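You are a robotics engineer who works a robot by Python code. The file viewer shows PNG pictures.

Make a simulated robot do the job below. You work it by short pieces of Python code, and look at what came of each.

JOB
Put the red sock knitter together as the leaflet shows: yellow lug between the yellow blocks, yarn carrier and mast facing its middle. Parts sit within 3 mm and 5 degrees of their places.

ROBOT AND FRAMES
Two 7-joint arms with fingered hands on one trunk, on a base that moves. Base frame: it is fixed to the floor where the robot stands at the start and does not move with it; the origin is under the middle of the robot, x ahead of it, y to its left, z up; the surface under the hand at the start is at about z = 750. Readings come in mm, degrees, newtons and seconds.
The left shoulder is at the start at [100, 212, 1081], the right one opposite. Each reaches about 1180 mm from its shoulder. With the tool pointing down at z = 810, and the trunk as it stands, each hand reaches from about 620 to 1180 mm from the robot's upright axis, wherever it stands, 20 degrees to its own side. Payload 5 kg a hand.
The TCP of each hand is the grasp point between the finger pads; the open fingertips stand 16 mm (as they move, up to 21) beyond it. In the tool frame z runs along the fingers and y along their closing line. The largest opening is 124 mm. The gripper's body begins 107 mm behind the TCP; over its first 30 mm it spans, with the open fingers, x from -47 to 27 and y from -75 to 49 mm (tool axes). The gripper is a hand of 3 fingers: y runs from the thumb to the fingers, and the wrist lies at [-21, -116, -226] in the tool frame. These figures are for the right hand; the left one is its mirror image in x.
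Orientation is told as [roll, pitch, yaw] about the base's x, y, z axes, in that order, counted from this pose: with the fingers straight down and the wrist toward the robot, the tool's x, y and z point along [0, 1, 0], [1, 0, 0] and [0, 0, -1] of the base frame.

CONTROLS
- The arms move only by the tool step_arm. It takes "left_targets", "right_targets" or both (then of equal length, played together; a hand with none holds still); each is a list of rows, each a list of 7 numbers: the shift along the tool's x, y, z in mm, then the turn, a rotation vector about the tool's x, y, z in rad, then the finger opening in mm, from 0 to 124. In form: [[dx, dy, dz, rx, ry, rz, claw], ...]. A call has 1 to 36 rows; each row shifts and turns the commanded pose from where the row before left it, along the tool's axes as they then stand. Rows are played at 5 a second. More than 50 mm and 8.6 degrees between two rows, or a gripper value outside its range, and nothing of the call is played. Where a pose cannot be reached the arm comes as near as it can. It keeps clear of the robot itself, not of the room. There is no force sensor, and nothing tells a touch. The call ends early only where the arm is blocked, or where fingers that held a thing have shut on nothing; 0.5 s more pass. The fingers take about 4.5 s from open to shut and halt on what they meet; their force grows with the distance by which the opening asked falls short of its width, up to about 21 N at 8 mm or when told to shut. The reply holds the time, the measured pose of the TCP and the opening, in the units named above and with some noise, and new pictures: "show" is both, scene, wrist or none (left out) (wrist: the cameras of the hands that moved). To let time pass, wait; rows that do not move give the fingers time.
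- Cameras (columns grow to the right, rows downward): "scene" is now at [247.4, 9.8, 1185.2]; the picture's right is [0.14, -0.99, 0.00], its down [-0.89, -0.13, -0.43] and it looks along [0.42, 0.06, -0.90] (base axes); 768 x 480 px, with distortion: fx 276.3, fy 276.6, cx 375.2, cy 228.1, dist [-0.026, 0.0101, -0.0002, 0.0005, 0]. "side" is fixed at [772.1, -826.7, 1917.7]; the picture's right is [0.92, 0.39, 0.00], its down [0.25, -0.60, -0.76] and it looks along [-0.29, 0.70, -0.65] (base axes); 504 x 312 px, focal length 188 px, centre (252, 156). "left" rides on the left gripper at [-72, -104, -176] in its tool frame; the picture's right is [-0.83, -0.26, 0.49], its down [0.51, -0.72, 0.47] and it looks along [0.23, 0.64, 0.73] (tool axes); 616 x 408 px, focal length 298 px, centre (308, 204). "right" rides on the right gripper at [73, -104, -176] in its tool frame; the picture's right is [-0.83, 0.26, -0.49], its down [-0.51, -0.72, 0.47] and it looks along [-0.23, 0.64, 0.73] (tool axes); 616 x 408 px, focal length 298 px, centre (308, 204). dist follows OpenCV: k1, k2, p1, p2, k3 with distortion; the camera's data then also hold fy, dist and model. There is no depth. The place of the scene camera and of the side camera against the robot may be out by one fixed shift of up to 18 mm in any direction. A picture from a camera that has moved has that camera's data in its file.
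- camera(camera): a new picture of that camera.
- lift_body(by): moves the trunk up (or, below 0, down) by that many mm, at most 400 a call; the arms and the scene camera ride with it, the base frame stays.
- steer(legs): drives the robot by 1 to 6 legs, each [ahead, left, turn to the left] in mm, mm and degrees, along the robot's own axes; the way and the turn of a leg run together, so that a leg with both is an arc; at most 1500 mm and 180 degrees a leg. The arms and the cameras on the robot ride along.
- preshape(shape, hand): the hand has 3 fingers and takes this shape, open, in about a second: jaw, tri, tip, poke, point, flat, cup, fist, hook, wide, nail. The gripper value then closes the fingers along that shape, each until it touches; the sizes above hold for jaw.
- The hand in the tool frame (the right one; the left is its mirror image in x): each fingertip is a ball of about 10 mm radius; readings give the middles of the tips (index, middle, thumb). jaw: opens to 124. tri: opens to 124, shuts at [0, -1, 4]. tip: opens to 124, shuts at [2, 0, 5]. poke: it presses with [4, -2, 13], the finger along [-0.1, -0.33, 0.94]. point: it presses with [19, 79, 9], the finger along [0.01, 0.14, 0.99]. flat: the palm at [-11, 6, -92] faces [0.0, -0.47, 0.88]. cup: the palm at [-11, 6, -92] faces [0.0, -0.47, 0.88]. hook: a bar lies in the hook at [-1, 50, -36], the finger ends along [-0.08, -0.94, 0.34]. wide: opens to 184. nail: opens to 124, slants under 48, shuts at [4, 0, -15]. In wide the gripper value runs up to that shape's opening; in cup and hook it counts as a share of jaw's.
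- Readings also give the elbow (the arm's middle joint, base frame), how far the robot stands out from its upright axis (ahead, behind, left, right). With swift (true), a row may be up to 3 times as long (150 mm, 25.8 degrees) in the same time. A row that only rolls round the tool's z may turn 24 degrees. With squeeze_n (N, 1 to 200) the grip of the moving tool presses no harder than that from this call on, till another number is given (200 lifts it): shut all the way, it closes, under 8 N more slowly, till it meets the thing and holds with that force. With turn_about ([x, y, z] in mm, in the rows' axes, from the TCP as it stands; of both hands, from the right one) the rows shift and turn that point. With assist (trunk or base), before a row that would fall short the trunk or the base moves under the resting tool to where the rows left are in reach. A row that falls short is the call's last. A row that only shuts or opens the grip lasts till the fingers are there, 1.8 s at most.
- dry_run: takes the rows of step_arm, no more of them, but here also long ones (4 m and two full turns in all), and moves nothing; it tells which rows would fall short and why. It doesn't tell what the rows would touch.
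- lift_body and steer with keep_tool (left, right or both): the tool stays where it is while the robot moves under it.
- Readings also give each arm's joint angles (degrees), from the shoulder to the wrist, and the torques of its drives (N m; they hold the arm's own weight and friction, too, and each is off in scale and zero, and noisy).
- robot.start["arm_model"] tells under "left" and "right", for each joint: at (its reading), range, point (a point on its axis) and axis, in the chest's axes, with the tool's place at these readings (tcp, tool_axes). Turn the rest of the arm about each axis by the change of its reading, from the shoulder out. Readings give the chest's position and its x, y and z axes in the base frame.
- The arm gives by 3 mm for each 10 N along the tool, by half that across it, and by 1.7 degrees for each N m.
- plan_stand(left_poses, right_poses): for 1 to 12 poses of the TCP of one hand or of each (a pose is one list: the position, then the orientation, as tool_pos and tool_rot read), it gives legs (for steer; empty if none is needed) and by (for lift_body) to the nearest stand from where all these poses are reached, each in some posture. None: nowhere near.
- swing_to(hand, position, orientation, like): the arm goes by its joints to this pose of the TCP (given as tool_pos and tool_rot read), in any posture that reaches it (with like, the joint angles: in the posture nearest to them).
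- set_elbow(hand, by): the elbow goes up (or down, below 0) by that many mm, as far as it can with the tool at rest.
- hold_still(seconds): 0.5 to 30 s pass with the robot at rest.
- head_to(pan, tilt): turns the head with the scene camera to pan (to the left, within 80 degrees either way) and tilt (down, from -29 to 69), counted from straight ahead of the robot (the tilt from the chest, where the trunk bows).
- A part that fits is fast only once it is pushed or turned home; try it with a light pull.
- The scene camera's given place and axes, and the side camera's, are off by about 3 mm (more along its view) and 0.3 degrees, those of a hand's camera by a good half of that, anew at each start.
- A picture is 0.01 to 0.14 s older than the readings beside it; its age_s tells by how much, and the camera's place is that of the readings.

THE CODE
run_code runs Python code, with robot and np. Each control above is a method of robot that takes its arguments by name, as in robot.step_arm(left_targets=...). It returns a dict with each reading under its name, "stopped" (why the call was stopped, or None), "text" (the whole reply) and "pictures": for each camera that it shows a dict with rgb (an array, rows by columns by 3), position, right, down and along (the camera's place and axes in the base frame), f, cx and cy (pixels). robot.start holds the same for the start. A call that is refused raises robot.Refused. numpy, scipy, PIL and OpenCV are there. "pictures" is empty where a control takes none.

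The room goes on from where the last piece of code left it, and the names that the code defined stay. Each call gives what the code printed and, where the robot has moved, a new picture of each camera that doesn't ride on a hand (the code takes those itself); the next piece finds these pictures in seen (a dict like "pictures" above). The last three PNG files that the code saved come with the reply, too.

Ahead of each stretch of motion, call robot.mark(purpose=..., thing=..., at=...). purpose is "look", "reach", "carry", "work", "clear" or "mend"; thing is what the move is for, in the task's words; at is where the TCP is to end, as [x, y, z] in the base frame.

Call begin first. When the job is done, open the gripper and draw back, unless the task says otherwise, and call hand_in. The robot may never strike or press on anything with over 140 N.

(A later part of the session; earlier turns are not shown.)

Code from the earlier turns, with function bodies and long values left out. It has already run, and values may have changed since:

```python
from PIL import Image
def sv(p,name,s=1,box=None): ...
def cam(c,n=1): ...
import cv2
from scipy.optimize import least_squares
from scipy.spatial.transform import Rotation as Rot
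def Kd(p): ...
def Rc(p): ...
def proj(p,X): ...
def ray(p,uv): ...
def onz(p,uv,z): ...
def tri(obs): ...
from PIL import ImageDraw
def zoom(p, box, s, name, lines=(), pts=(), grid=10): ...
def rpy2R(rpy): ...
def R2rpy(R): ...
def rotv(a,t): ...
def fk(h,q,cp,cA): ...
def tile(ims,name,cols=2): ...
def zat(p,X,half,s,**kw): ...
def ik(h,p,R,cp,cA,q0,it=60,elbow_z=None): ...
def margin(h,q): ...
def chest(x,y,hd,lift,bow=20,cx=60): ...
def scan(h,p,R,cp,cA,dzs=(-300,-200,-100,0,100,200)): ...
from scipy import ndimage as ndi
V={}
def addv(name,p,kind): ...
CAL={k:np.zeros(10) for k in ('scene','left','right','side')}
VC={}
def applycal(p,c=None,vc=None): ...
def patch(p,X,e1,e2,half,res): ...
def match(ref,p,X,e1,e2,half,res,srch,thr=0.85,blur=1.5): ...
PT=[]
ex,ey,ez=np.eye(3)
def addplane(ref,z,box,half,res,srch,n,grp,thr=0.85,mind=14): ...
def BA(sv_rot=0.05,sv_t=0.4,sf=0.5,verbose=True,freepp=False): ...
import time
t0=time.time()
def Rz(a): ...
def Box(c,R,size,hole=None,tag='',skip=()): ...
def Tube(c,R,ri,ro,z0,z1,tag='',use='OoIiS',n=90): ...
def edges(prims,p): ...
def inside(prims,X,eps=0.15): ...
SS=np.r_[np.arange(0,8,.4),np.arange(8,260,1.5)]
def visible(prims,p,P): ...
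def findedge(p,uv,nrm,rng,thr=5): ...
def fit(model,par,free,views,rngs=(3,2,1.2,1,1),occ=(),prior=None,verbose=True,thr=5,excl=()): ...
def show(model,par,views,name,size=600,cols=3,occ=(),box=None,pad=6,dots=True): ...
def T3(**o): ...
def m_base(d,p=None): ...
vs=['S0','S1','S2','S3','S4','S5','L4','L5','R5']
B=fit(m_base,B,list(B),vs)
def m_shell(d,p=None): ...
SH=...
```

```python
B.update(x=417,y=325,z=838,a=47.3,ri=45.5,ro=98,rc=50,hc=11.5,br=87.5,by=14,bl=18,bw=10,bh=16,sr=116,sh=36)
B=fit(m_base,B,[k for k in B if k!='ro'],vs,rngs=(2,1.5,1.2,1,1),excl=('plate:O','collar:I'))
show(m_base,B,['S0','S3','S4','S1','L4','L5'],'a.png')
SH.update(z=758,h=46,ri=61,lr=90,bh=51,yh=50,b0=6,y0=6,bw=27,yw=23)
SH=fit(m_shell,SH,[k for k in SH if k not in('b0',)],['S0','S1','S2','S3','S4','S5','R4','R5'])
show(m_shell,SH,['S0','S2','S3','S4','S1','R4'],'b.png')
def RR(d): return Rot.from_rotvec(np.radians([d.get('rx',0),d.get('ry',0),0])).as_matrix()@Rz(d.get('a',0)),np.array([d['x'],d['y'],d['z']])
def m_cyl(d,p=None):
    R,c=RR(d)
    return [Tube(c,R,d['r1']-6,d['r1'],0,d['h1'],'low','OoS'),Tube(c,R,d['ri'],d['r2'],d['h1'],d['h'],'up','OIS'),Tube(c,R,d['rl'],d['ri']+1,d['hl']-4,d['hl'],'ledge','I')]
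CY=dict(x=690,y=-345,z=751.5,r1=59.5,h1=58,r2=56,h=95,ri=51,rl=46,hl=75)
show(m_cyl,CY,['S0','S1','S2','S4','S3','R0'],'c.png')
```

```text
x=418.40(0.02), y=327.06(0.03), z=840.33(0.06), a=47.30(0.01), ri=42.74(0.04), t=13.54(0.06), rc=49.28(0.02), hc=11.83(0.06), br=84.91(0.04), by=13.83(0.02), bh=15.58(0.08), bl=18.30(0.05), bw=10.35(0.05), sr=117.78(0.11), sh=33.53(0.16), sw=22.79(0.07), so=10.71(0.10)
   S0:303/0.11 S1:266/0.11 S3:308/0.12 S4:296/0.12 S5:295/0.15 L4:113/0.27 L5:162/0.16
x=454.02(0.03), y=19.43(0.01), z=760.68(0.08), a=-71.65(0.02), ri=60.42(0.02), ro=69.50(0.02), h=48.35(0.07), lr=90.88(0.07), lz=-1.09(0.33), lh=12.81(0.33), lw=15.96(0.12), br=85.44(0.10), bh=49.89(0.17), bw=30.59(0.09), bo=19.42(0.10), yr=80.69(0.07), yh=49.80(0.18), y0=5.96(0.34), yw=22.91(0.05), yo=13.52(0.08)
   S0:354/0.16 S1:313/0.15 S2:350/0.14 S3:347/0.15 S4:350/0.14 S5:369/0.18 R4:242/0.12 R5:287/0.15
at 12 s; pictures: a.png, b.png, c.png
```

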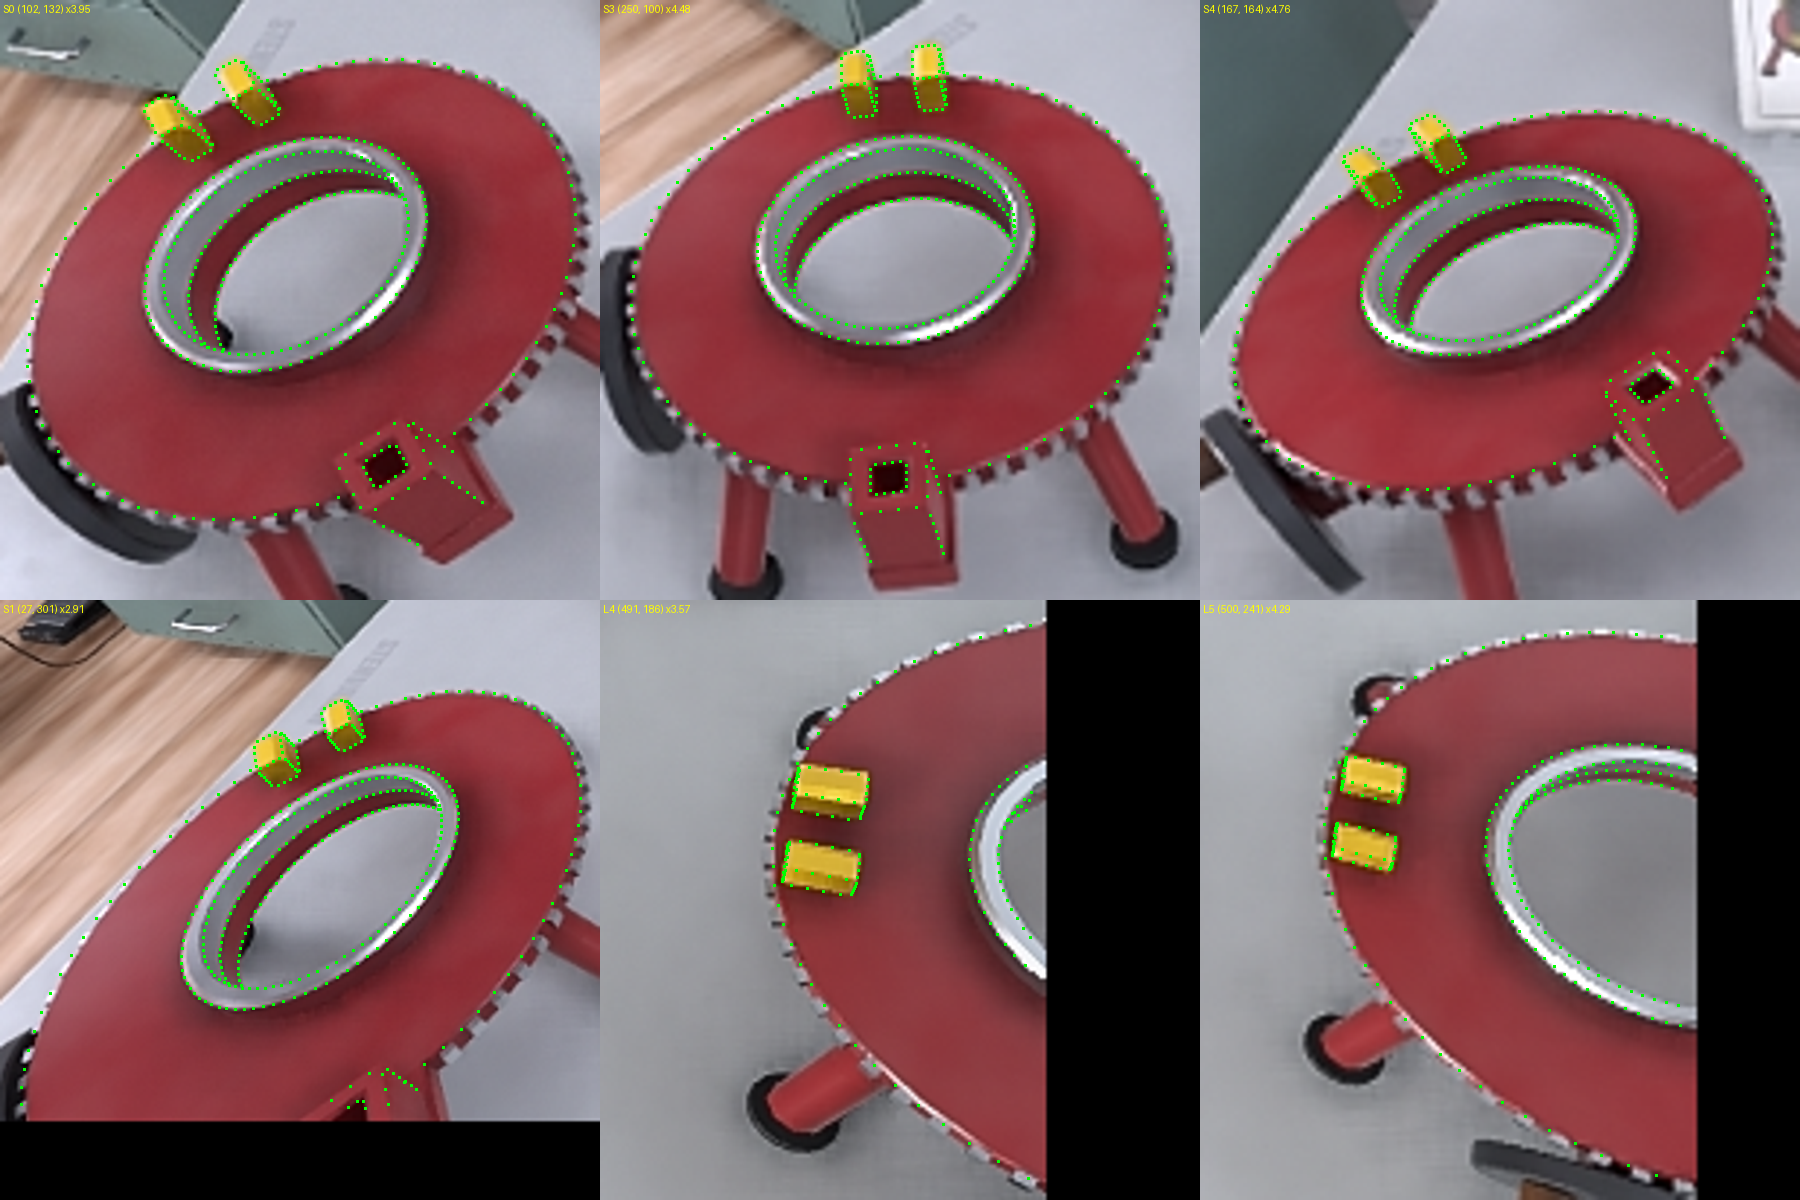

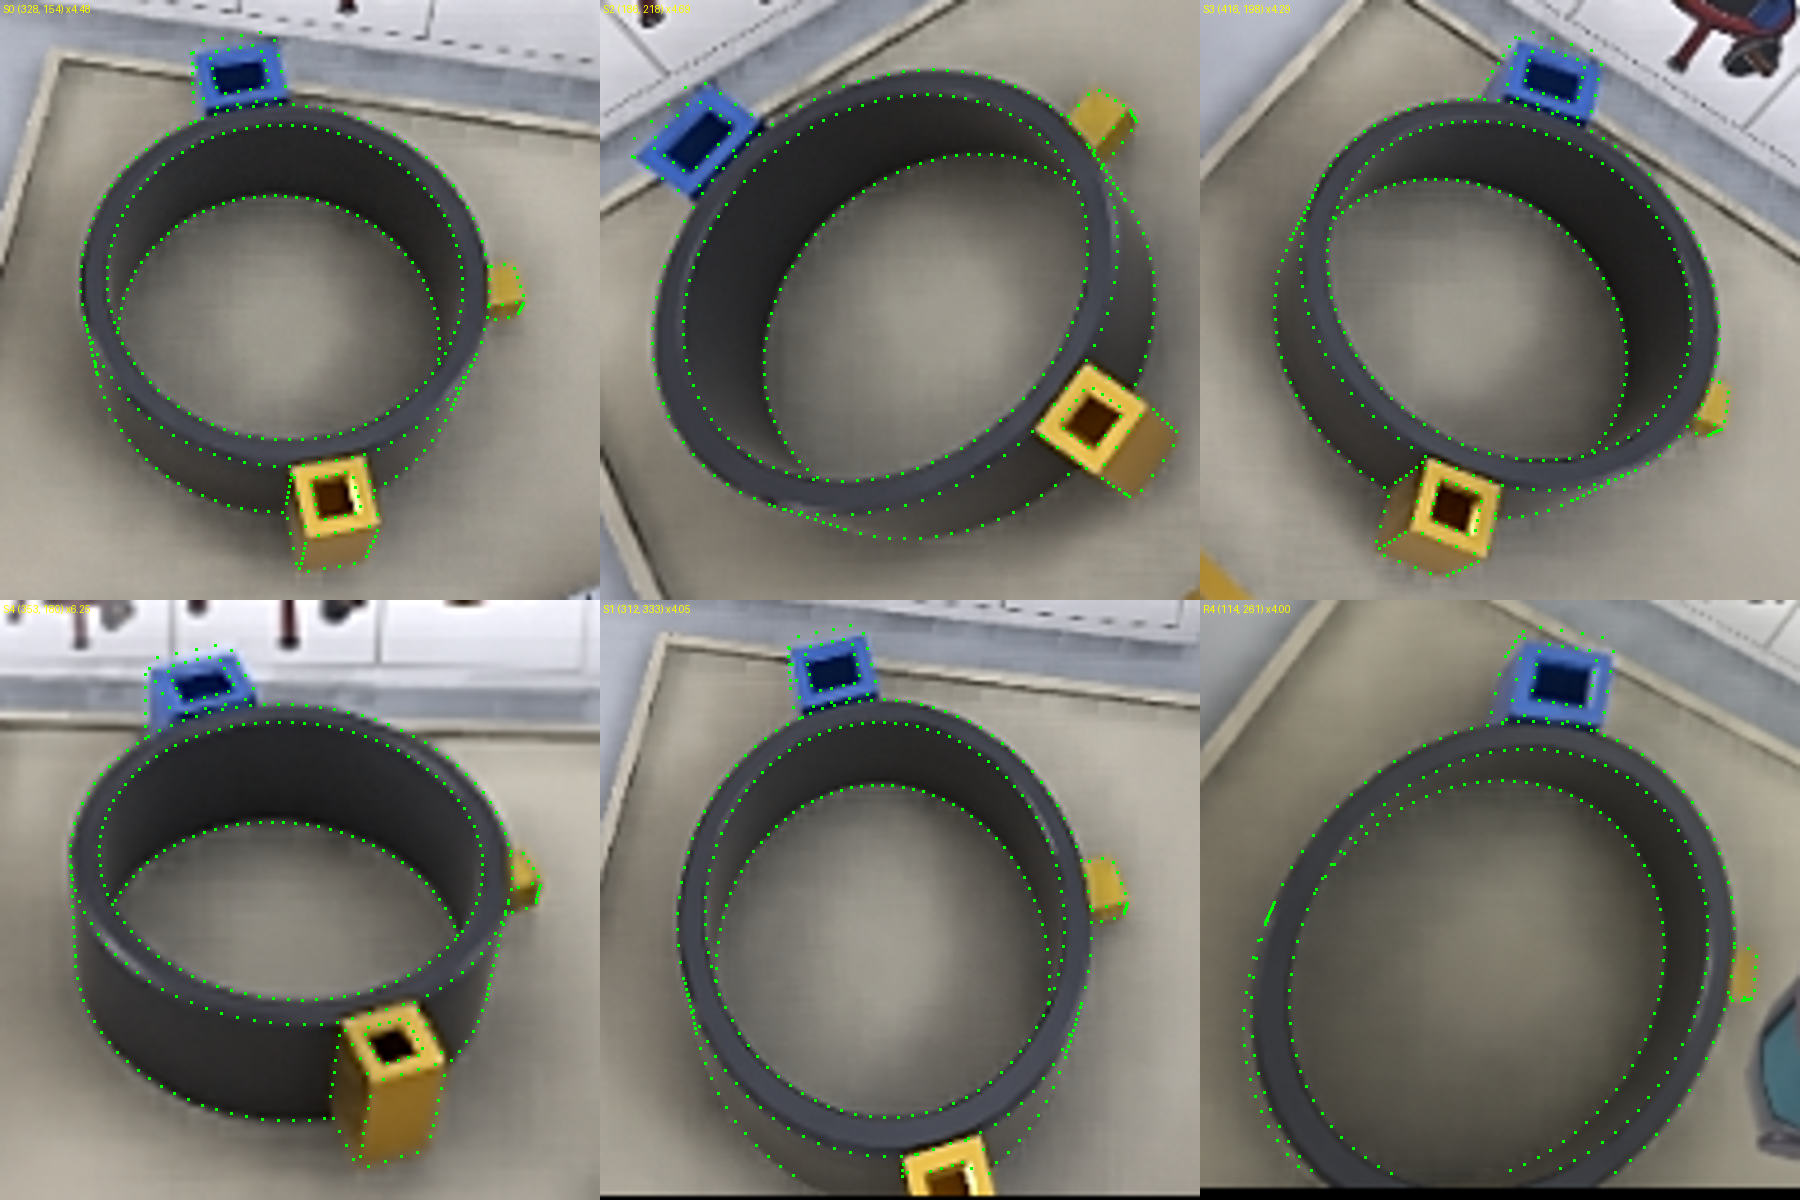

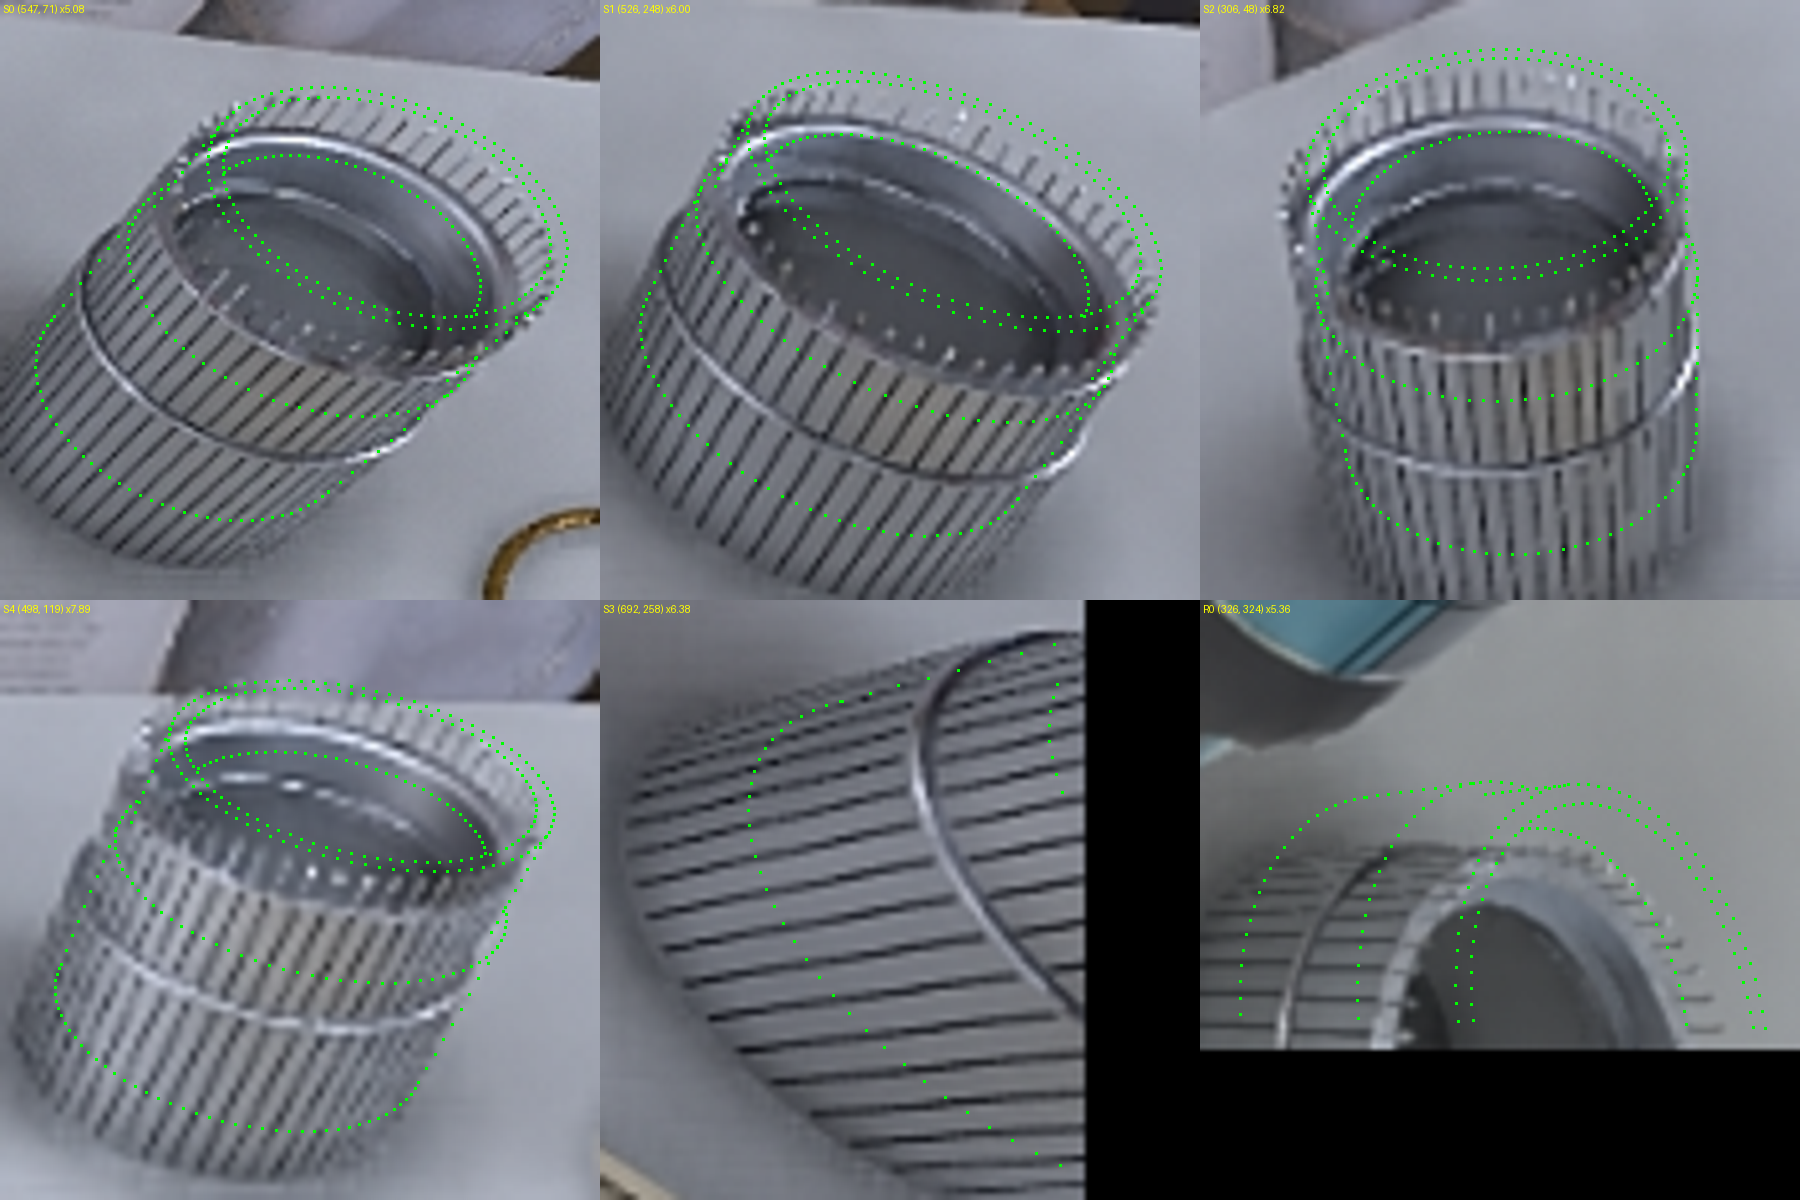

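```python
def m_shell(d,p=None):
    R,c=RR(d)
    pr=[Tube(c,R,d['ri'],d['ro'],0,d['h'],'shell','OoIiS')]
    pr.append(Box(c+R@[(d['lr']+d['ro']-1)/2,0,d['lz']+d['lh']/2],R,[d['lr']-d['ro']+1,d['lw'],d['lh']],tag='lug',skip=('x-',)))
    pr.append(Box(c+R@[0,d['br'],(d['bh']+d['b0'])/2],R,[d['bw'],d['bw2'],d['bh']-d['b0']],hole=(d['bo'],d['bo2']),tag='bsock'))
    pr.append(Box(c+R@[0,-d['yr'],(d['yh']+d['y0'])/2],R,[d['yw'],d['yw'],d['yh']-d['y0']],hole=(d['yo'],d['yo']),tag='ysock'))
    return pr
SH.update(br=81.7,bw=29,bw2=25,bo=17,bo2=13,bh=50,lz=0,lh=12)
SH=fit(m_shell,SH,[k for k in SH if k not in('b0','lz')],['S0','S1','S2','S3','S4','S5','R4','R5'],rngs=(1.5,1,1,1))
show(m_shell,SH,['S0','S2','R4'],'b.png')
CY.update(x=668,y=-329,h=90,h1=55,hl=72)
CY=fit(m_cyl,CY,['x','y','h1','h','hl'],['S0','S1','S2','S3','S4','S5','R0'],rngs=(4,3,2))
CY=fit(m_cyl,CY,[k for k in CY if k!='z'],['S0','S1','S2','S3','S4','S5','R0'],rngs=(2,1.5,1,1))
show(m_cyl,CY,['S0','S1','S2','S4','S3','R0'],'c.png')
def torus_edges(pr,p):
    a=np.linspace(0,2*np.pi,72,endpoint=False); C=np.c_[np.cos(a),np.sin(a),0*a]*pr['r']@pr['R'].T+pr['c']; T=np.c_[-np.sin(a),np.cos(a),0*a]@pr['R'].T
    n=np.cross(T,C-p['position']); n/=np.linalg.norm(n,axis=1)[:,None]
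    return np.r_[C+n*pr['w'],C-n*pr['w']],np.r_[T,T],np.array(['ring:a']*72+['ring:b']*72)
_edges=edges; _inside=inside
def edges(prims,p):
    o=[torus_edges(q,p) for q in prims if q['t']=='torus']; rest=[q for q in prims if q['t']!='torus' and q['tag']!='occ']
    if rest: o.append(_edges(rest,p))
    return [np.concatenate([k[i] for k in o]) for i in range(3)]
def inside(prims,X,eps=.15):
    m=_inside([q for q in prims if q['t']!='torus'],X,eps)
    for q in prims:
        if q['t']=='torus':
            L=(X-q['c'])@q['R']; m|=np.hypot(np.hypot(L[...,0],L[...,1])-q['r'],L[...,2])<q['w']-.3
    return m
def m_ring(d,p=None):
    R,c=RR(d); return [dict(t='torus',c=c,R=R,r=d['r'],w=d['w'],tag='ring')]
RG=dict(x=583,y=-497,z=755,r=60.5,w=3)
RG=fit(m_ring,RG,['x','y'],['S0','S1','S2','S4','S5'],rngs=(6,4,3))
RG=fit(m_ring,RG,list(RG),['S0','S1','S2','S4','S5','R4','R5'],rngs=(2,1.5,1,1))
show(m_ring,RG,['S0','S1','S2','S4','R4','R5'],'a.png')
```

```text
x=454.02(0.03), y=19.43(0.01), z=760.64(0.08), a=-71.65(0.02), ri=60.42(0.02), ro=69.50(0.02), h=48.38(0.07), lr=90.86(0.07), lh=11.79(0.17), lw=16.05(0.11), br=82.51(0.09), bh=49.44(0.17), bw=30.86(0.09), bo=18.54(0.12), yr=80.69(0.07), yh=49.84(0.18), y0=6.00(0.34), yw=22.91(0.05), yo=13.52(0.08), bw2=24.68(0.15), bo2=12.69(0.13)
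   S0:359/0.17 S1:317/0.16 S2:353/0.14 S3:351/0.16 S4:353/0.15 S5:369/0.17 R4:254/0.12 R5:295/0.16
x=664.46(0.04), y=-322.07(0.04), h1=61.80(0.06), h=94.33(0.04), hl=77.62(0.06)
   S0:359/0.46 S1:364/0.51 S2:361/0.41 S3:75/0.32 S4:359/0.37 S5:357/0.45 R0:148/0.49
x=664.75(0.05), y=-322.95(0.05), r1=60.10(0.03), h1=61.58(0.06), r2=54.96(0.04), h=94.50(0.05), ri=49.65(0.03), rl=43.58(0.06), hl=79.37(0.08)
   S0:331/0.27 S1:344/0.21 S2:344/0.24 S3:70/0.32 S4:344/0.23 S5:350/0.34 R0:141/0.21
x=589.64(0.03), y=-493.48(0.03)
   S0:144/0.18 S1:144/0.18 S2:144/0.13 S4:144/0.19 S5:144/0.16
x=590.33(0.09), y=-494.50(0.13), z=754.08(0.12), r=60.79(0.02), w=2.85(0.02)
   S0:144/0.11 S1:143/0.11 S2:144/0.10 S4:144/0.11 S5:144/0.08 R4:106/0.16 R5:113/0.17
at 12 s; pictures: b.png, c.png, a.png
```

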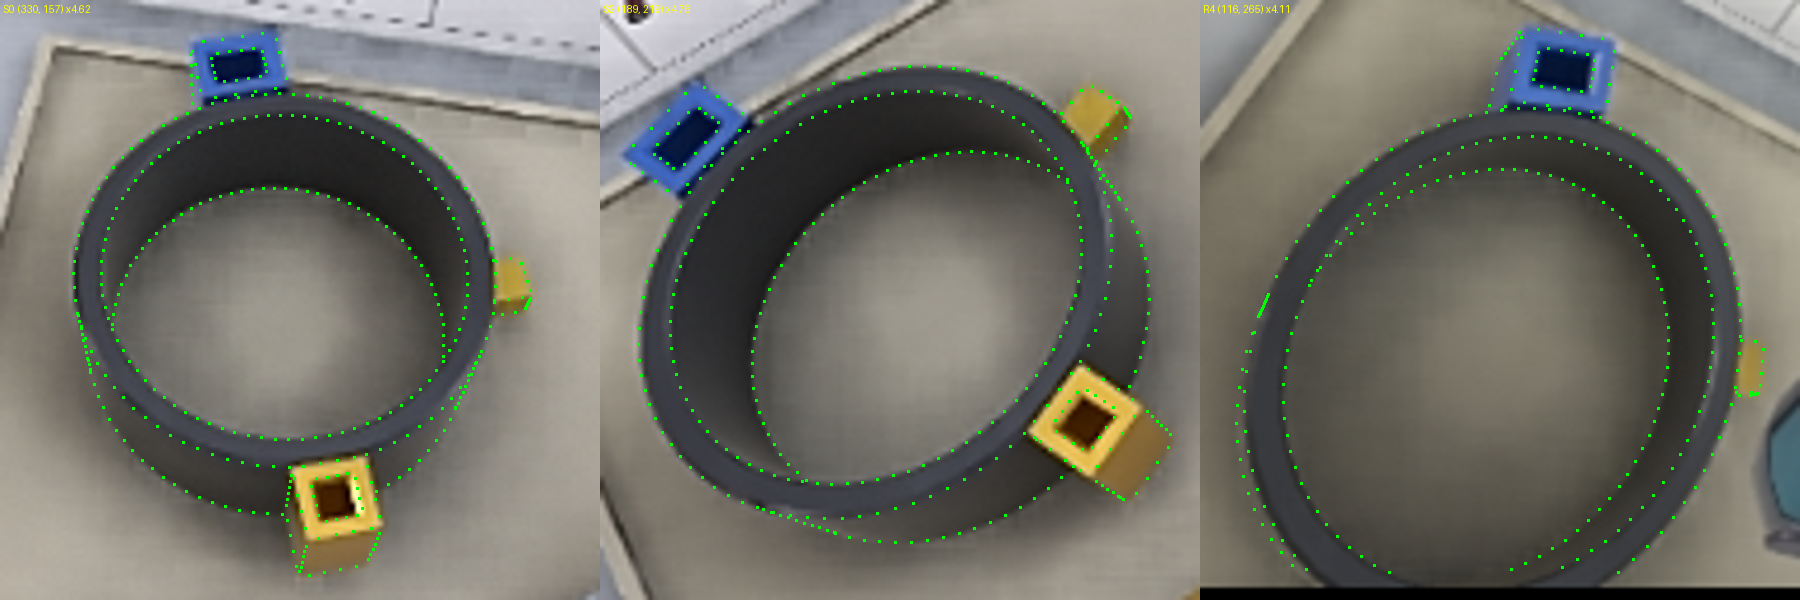

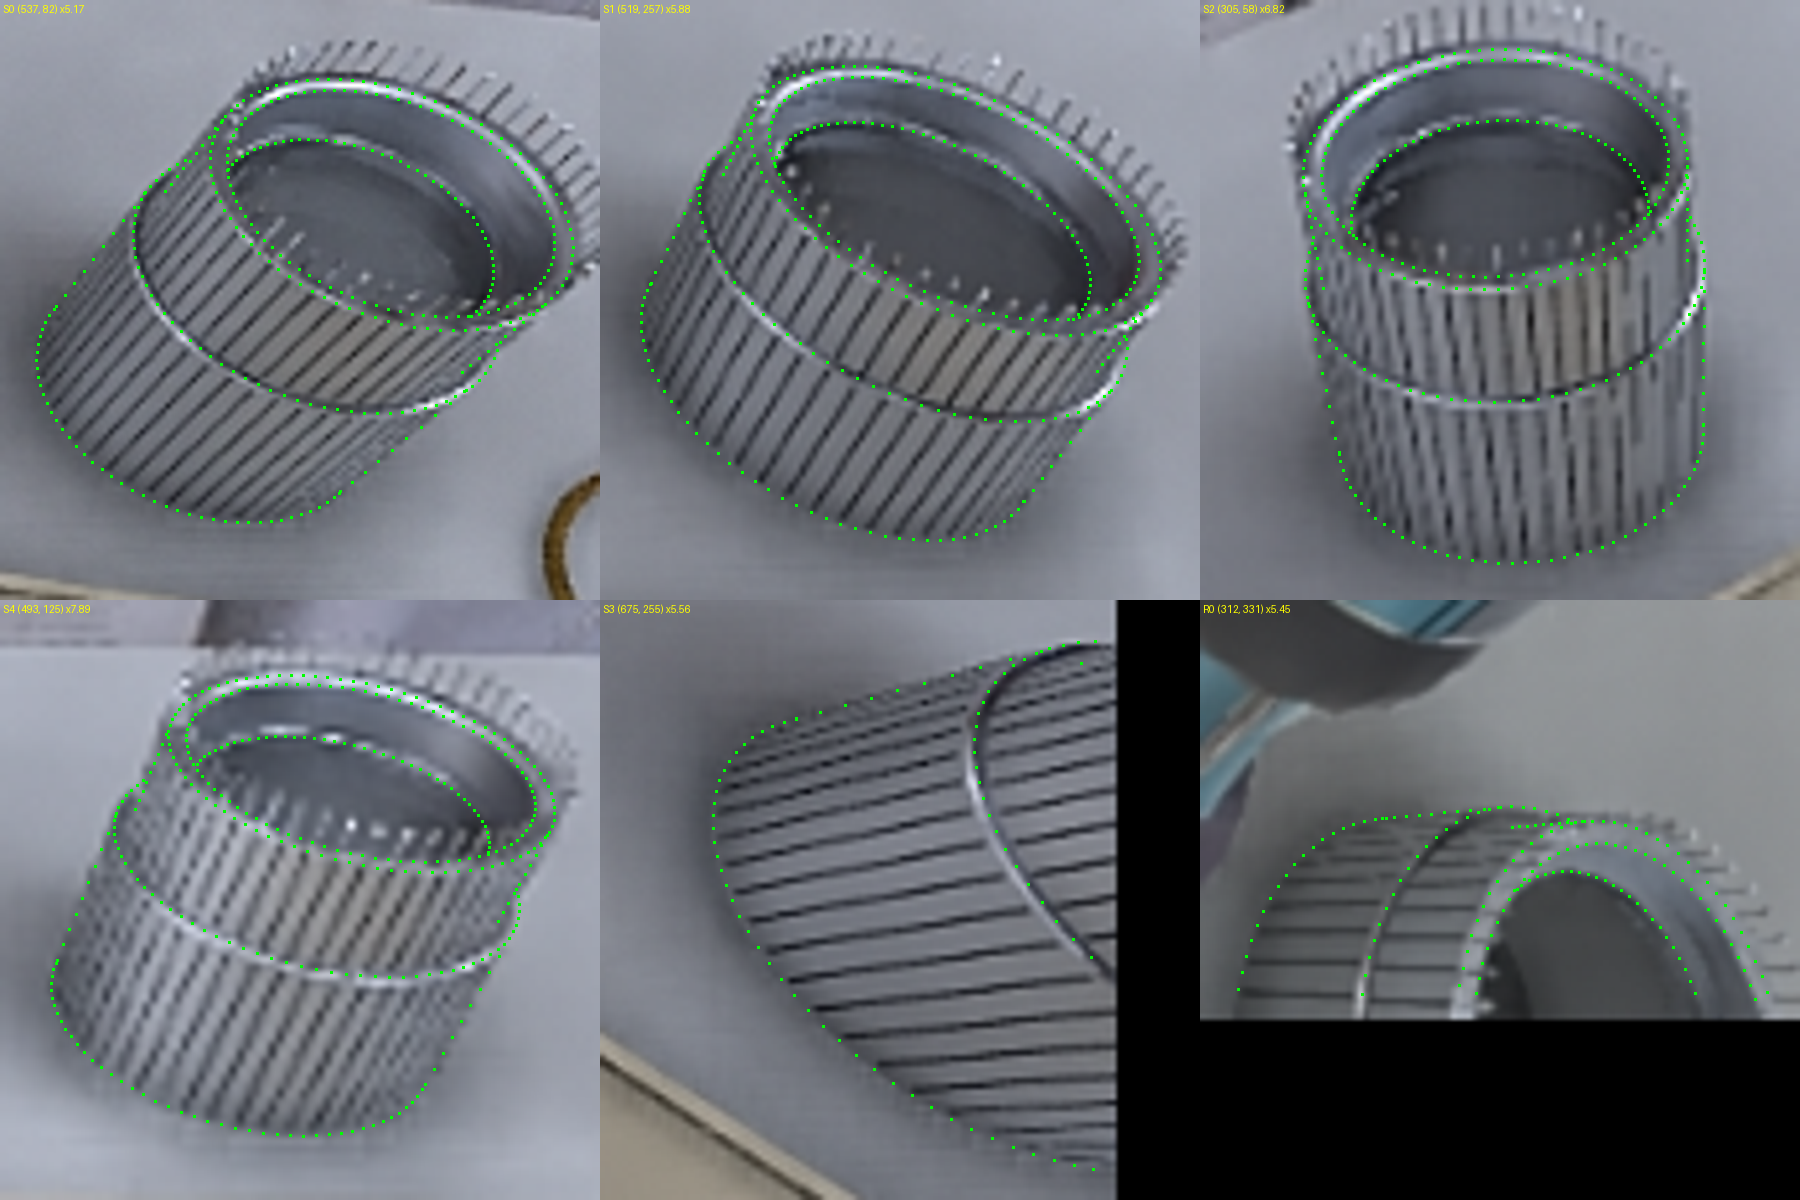

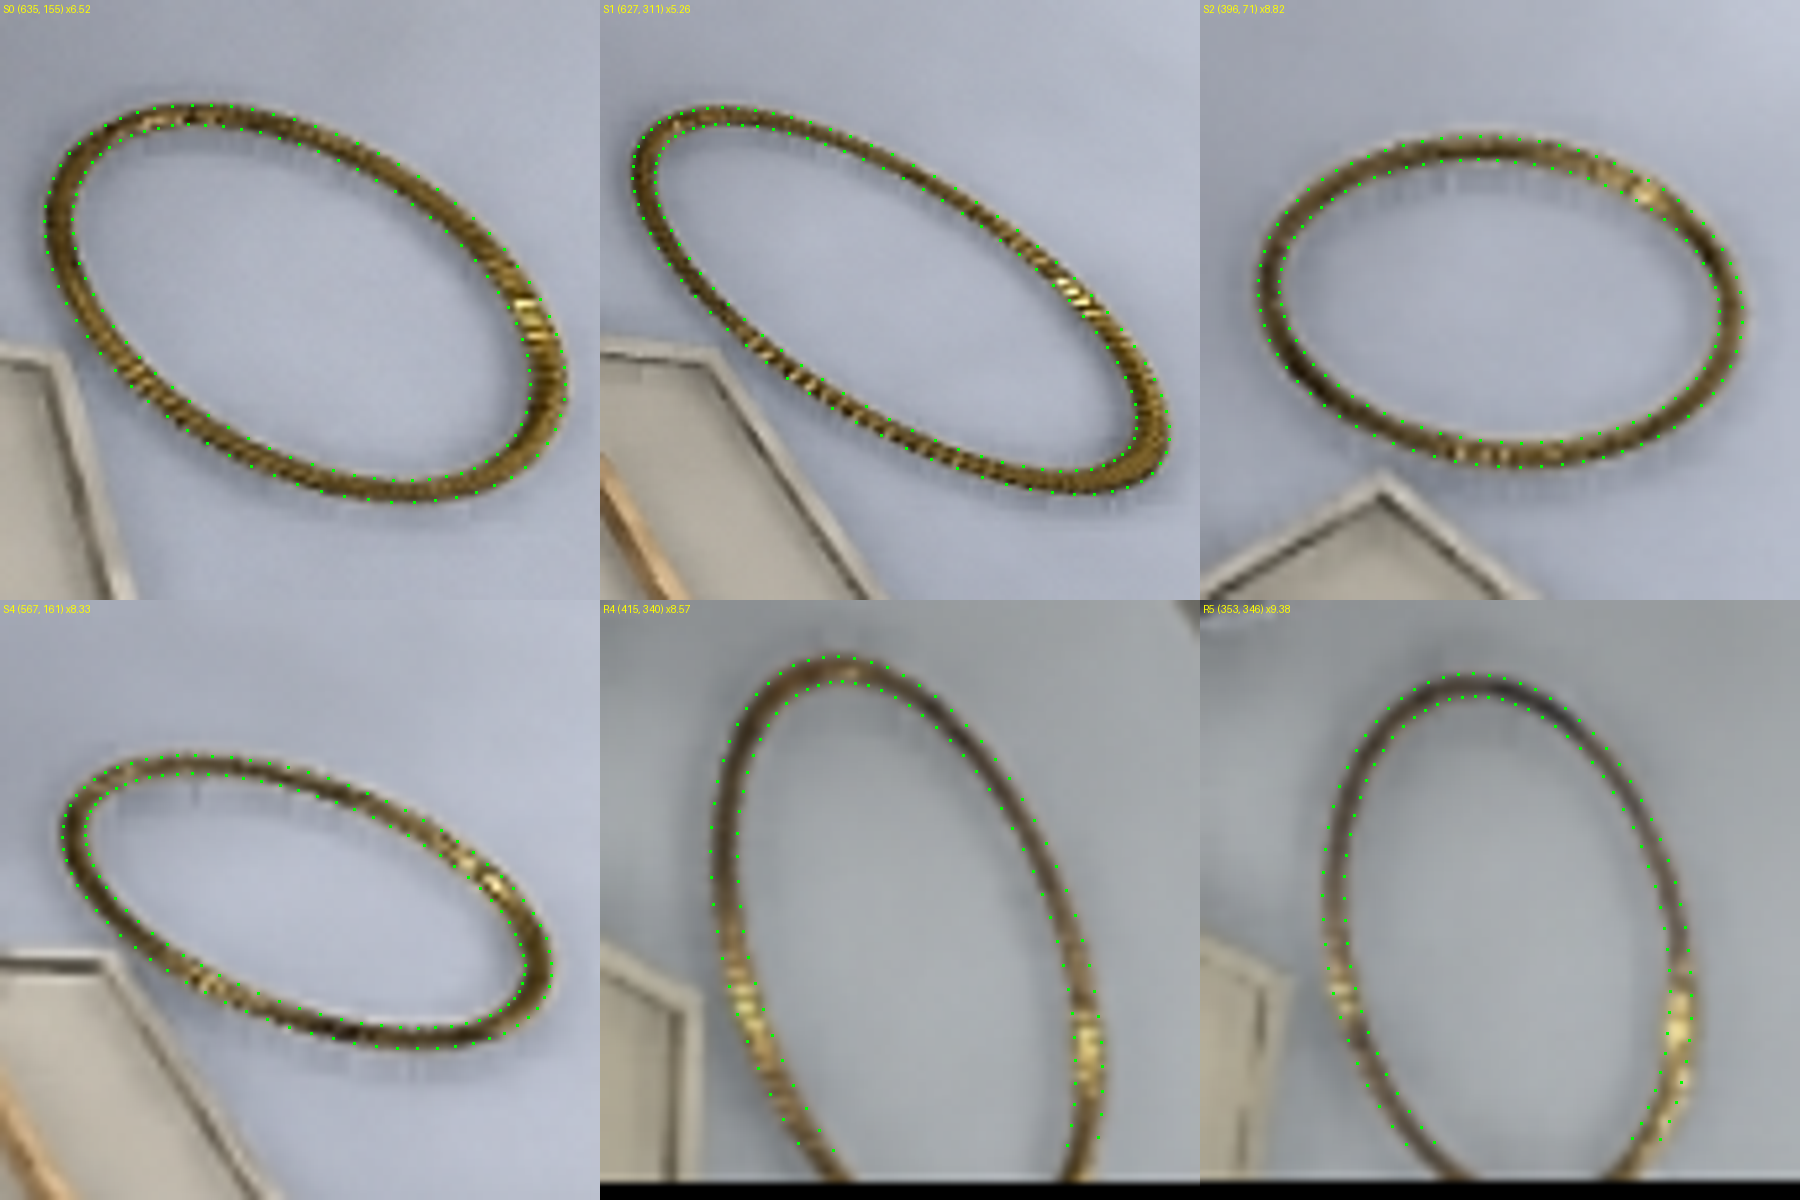

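```python
print('pin',T3(S0=(484.2,313.7),S3=(538.8,418.2),S2=(379,284),S4=(485.5,274)))
print('eye',T3(S0=(749.7,343.7),S2=(510.3,165.4),S4=(661,253)))
print('arm end',T3(S2=(566,204),S4=(714,308)))
print('car hole',T3(S0=(388.5,322),S2=(322.8,359),S3=(431.5,360.2)),T3(S0=(391.4,307.8),S2=(315.8,346),S3=(441,349)))
print('car top',T3(S0=(390.3,313),S2=(316.2,352.5),S4=(412,289)))
print('car bot',T3(S0=(328,298.5),S2=(255.5,396.5),S3=(388.3,305),S4=(359.5,289)))
print('mast bot',T3(S0=(383,372.5),S2=(351,402.5),S3=(404.5,402.5),S4=(417,334.5)))
print('mast corner',T3(S0=(583,416),S2=(487.5,285.5),S4=(581,341)))
print('mast eye',T3(S0=(566,314),S2=(429,231.5),S4=(547,275)))
tile([zat(V[n],[230,-250,780],(55,45),7) for n in ('S0','S2','S4')]+[zat(V[n],[230,10,780],(55,45),7) for n in ('S0','S3','S4')],'a.png',3)
tile([zat(V[n],[330,-250,780],(35,35),8) for n in ('S0','S2','S4')]+[zat(V['S4'],[316,40,770],35,8),zat(V['S4'],[320,-122,780],35,8),zat(V['S4'],[250,-365,840],56,5)],'b.png',3)
```

```text
pin (array([ 324.75, -116.43,  815.51]), [[0.2, 0.4], [-0.8, -0.4], [-0.1, -0.3], [0.2, -0.1]])
eye (array([ 323.07, -361.8 ,  875.72]), [[-0.4, -0.2], [-0.2, 0.3], [0.6, -0.1]])
arm end (array([ 234.32, -362.87,  878.76]), [[0.1, -0.1], [-0.2, -0.0]])
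car hole (array([304.16,   2.18, 761.34]), [[0.1, -0.1], [0.0, 0.2], [-0.0, -0.1]]) (array([324.62,   0.32, 761.04]), [[0.2, 0.0], [-0.1, 0.1], [-0.1, -0.1]])
car top (array([313.38,   2.3 , 785.  ]), [[-0.2, -0.0], [-0.4, -0.0], [0.5, 0.2]])
car bot (array([322.41,  94.36, 769.58]), [[0.3, 0.2], [-0.1, -0.1], [0.1, 0.2], [-0.5, -0.1]])
mast bot (array([238.97,   1.52, 778.01]), [[0.3, -0.3], [-0.3, -0.4], [-0.3, 1.0], [-0.5, -0.1]])
mast corner (array([ 226.75, -244.54,  783.6 ]), [[0.1, 0.2], [-0.1, -0.1], [-0.1, 0.0]])
mast eye (array([ 348.85, -246.72,  774.37]), [[0.0, 0.4], [0.1, -0.3], [-0.3, -0.1]])
at 12 s; pictures: b.png
```

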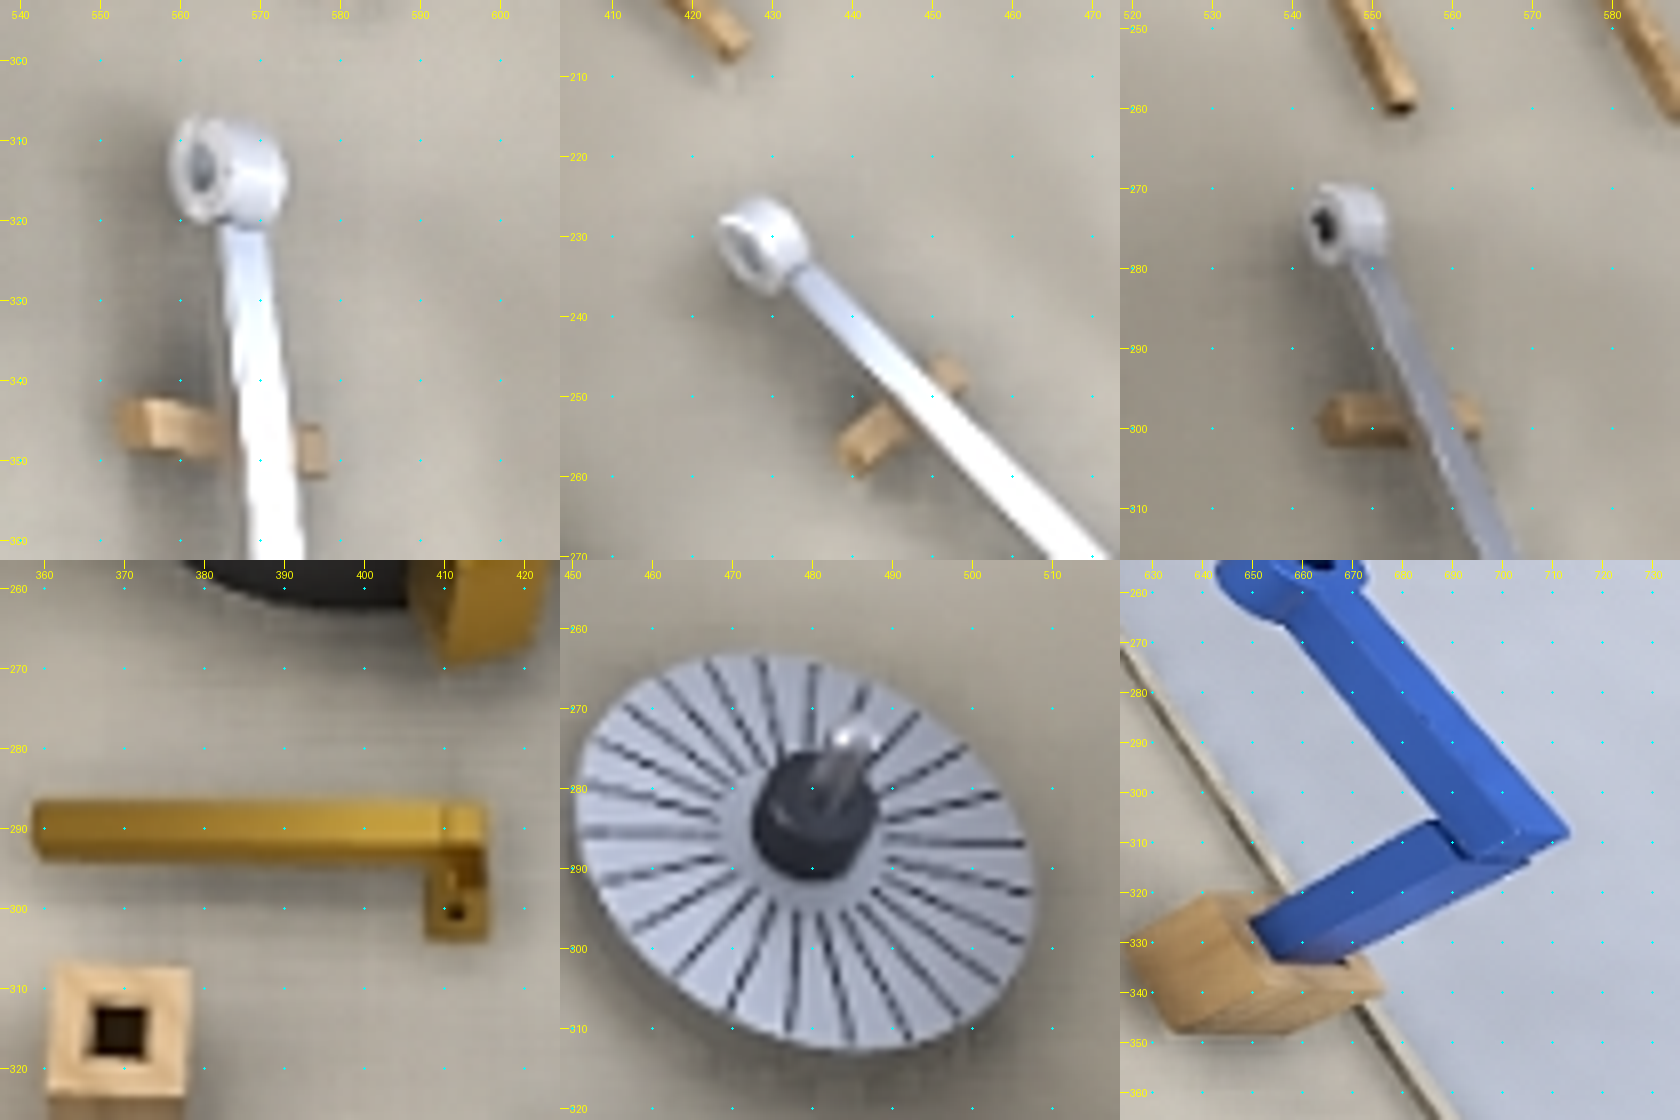

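```python
def RR(d): return Rot.from_rotvec(np.radians([d.get('rx',0),d.get('ry',0),0])).as_matrix()@Rz(d.get('a',0))@d.get('R0',np.eye(3)),np.array([d['x'],d['y'],d['z']])
def m_dial(d,p=None):
    R,c=RR(d)  # origin: middle of the disc's top face
    return [Tube(c,R,0,d['r'],-d['t'],0,'disc','O'),Tube(c,R,0,d['rh'],0,d['hh'],'hub','OoS',n=30)|{'nS':5},Tube(c,R,0,d['rp'],d['hh'],d['hp'],'pin','OS',n=14)|{'nS':7}]
DI=dict(x=324.7,y=-116.4,z=769,r=50,t=8,rh=12,hh=18,rp=4.5,hp=45)
vv=['S0','S2','S3','S4','S5']
DI=fit(m_dial,DI,[k for k in DI if k!='t'],vv)
def m_arm(d,p=None):
    R,c=RR(d)  # origin: on the post's axis at the top of the beam; x to the eye
    return [Box(c+R@[0,0,-(d['L']+d['bh'])/2],R,[d['pw'],d['pt'],d['L']-d['bh']],tag='post',skip=('z+',))|{'ns':(3,4,24)},
            Box(c+R@[(d['e']-d['re']+2-d['bk'])/2,0,-d['bh']/2],R,[d['e']-d['re']+2+d['bk'],d['bw'],d['bh']],tag='beam',skip=('x+',))|{'ns':(20,4,4)},
            Tube(c+R@[d['e'],0,0],R,d['rei'],d['re'],-d['eh'],d['et'],'eye','OoIS',n=30)|{'nS':4}]
AR=dict(x=240.5,y=-359,z=877,a=-2,rx=0,ry=1,L=112,bh=14,pw=10,pt=16,e=82.5,re=12,bk=5,bw=12,rei=5.3,eh=14,et=0)
def m_hold(d,p=None):
    R,c=RR(d); return [Box(c+R@[0,0,d['h']/2],R,[d['w'],d['t'],d['h']],tag='hold')]
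HB=dict(x=239,y=-356,z=760,a=-1.8,w=28,t=34,h=36)
HB=fit(m_hold,HB,['x','y','w','t','h'],['S0','S2','S4','S5'],occ=m_arm(AR))
AR=fit(m_arm,AR,['x','y','z','a','rx','ry'],['S0','S2','S4','S5'],occ=m_hold(HB),rngs=(4,3,2))
AR=fit(m_arm,AR,[k for k in AR if k!='L'],['S0','S2','S4','S5'],occ=m_hold(HB),rngs=(2,1.5,1,1))
def m_car(d,p=None):
    R,c=RR(d)  # origin: on the post's axis at its top; x to the nose
    return [Box(c+R@[0,0,-d['L']/2],R,[d['w'],d['w'],d['L']],tag='post')|{'ns':(3,3,26)},
            Box(c+R@[(d['n']+d['w']/2)/2-.5,0,-d['nh']/2],R,[d['n']-d['w']/2+1,d['w'],d['nh']],tag='neck',skip=('x-','x+'))|{'ns':(3,3,3)},
            Box(c+R@[d['n']+d['pt']/2,0,d['pz']],R,[d['pt'],d['pw'],d['ph']],tag='plate')|{'ns':(1,8,5)}]
zc=np.array([313.38,2.3,785])-[322.41,94.36,769.58]; zc/=np.linalg.norm(zc); xc=-ez-zc*(-ez@zc); xc/=np.linalg.norm(xc)
Rc0=np.c_[xc,np.cross(zc,xc),zc]; o=np.array([313.38,2.3,785])+5*xc+5*zc
CA=dict(x=o[0],y=o[1],z=o[2],rx=0,ry=0,a=0,L=99,w=10,n=17,nh=10,pt=3,pw=32,ph=15,pz=-7,R0=Rc0)
CA=fit(m_car,CA,[k for k in CA if k not in('R0','nh','pt')],vv,rngs=(2,1.5,1,1))
def m_mast(d,p=None):
    R,c=RR(d)  # origin: middle of the post's lower end; x to the eye
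    return [Box(c+R@[0,0,d['L']/2],R,[d['w'],d['w'],d['L']],tag='post')|{'ns':(3,3,60)},
            Box(c+R@[(d['e']-8+4)/2,0,d['L']-d['az']],R,[d['e']-8-4,d['aw'],d['aw']],tag='arm',skip=('x-','x+'))|{'ns':(25,3,3)},
            Tube(c+R@[d['e'],0,d['L']-d['ez']],R,4,d['re'],-d['eh']/2,d['eh']/2,'eye','OoS',n=20)|{'nS':3}]
zm=np.array([-.031,-1,0]);zm/=np.linalg.norm(zm); xm=np.array([1,-.031,0]);xm/=np.linalg.norm(xm)
MA=dict(x=239,y=1.5,z=777,rx=0,ry=0,a=0,L=250,w=10,e=117.5,az=4,aw=8,ez=5,re=9,eh=12,R0=np.c_[xm,np.cross(zm,xm),zm])
MA=fit(m_mast,MA,[k for k in MA if k!='R0'],vv,rngs=(3,2,1.5,1,1))
def showm(lst,name,cols=3,size=560):
    ims=[]
    for m,d,vs_,kw in lst:
        for v in vs_:
            show(m,d,[v],'_t.jpg',size=size,**kw); ims.append(Image.open('_t.jpg').copy())
    tile(ims,name,cols)
showm([(m_dial,DI,['S0','S3','S4'],{}),(m_arm,AR,['S0','S2','S4'],dict(occ=m_hold(HB)))],'a.png')
showm([(m_car,CA,['S0','S2','S4'],{}),(m_mast,MA,['S0','S2','S4'],{})],'b.png')
```

```text
x=325.24(0.04), y=-116.32(0.04), z=774.80(0.12), r=49.11(0.02), rh=11.65(0.02), hh=16.15(0.14), rp=4.74(0.04), hp=41.29(0.15)
   S0:162/0.11 S2:166/0.12 S3:165/0.14 S4:170/0.13 S5:164/0.17
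x=238.18(0.04), y=-357.41(0.13), w=28.73(0.08), t=34.60(0.17), h=39.47(0.15)
   S0:32/0.19 S2:31/0.14 S4:37/0.13 S5:39/0.13
x=239.08(0.04), y=-354.90(0.10), z=879.42(0.08), a=-2.49(0.06), rx=-4.05(0.12), ry=0.85(0.05)
   S0:129/0.64 S2:199/0.33 S4:191/0.41 S5:183/0.50
x=239.91(0.05), y=-357.95(0.11), z=877.38(0.09), a=-1.88(0.07), rx=-0.13(0.14), ry=1.00(0.06), bh=13.62(0.07), pw=11.90(0.05), pt=17.78(0.17), e=82.82(0.06), re=13.58(0.04), bk=5.63(0.09), bw=13.80(0.09), rei=5.62(0.04), eh=16.62(0.10), et=0.94(0.07)
   S0:142/0.13 S2:196/0.13 S4:194/0.08 S5:181/0.10
x=313.41(0.06), y=-3.09(0.06), z=779.69(0.21), rx=0.18(0.20), ry=0.21(0.20), a=0.00(0.06), L=99.33(0.13), w=10.03(0.04), n=15.64(0.33), pw=32.49(0.11), ph=13.26(0.11), pz=-7.06(0.11)
   S0:134/0.15 S2:131/0.12 S3:136/0.10 S4:130/0.10 S5:134/0.17
x=238.99(0.02), y=1.72(0.08), z=773.31(0.14), rx=-0.23(0.06), ry=0.07(0.08), a=0.06(0.01), L=249.06(0.15), w=10.16(0.02), e=117.48(0.10), az=2.51(0.12), aw=5.14(0.05), ez=4.28(0.15), re=8.60(0.06), eh=9.47(0.12)
   S0:283/0.15 S2:277/0.07 S3:122/0.07 S4:275/0.14 S5:260/0.15
at 12 s; pictures: a.png, b.png
```

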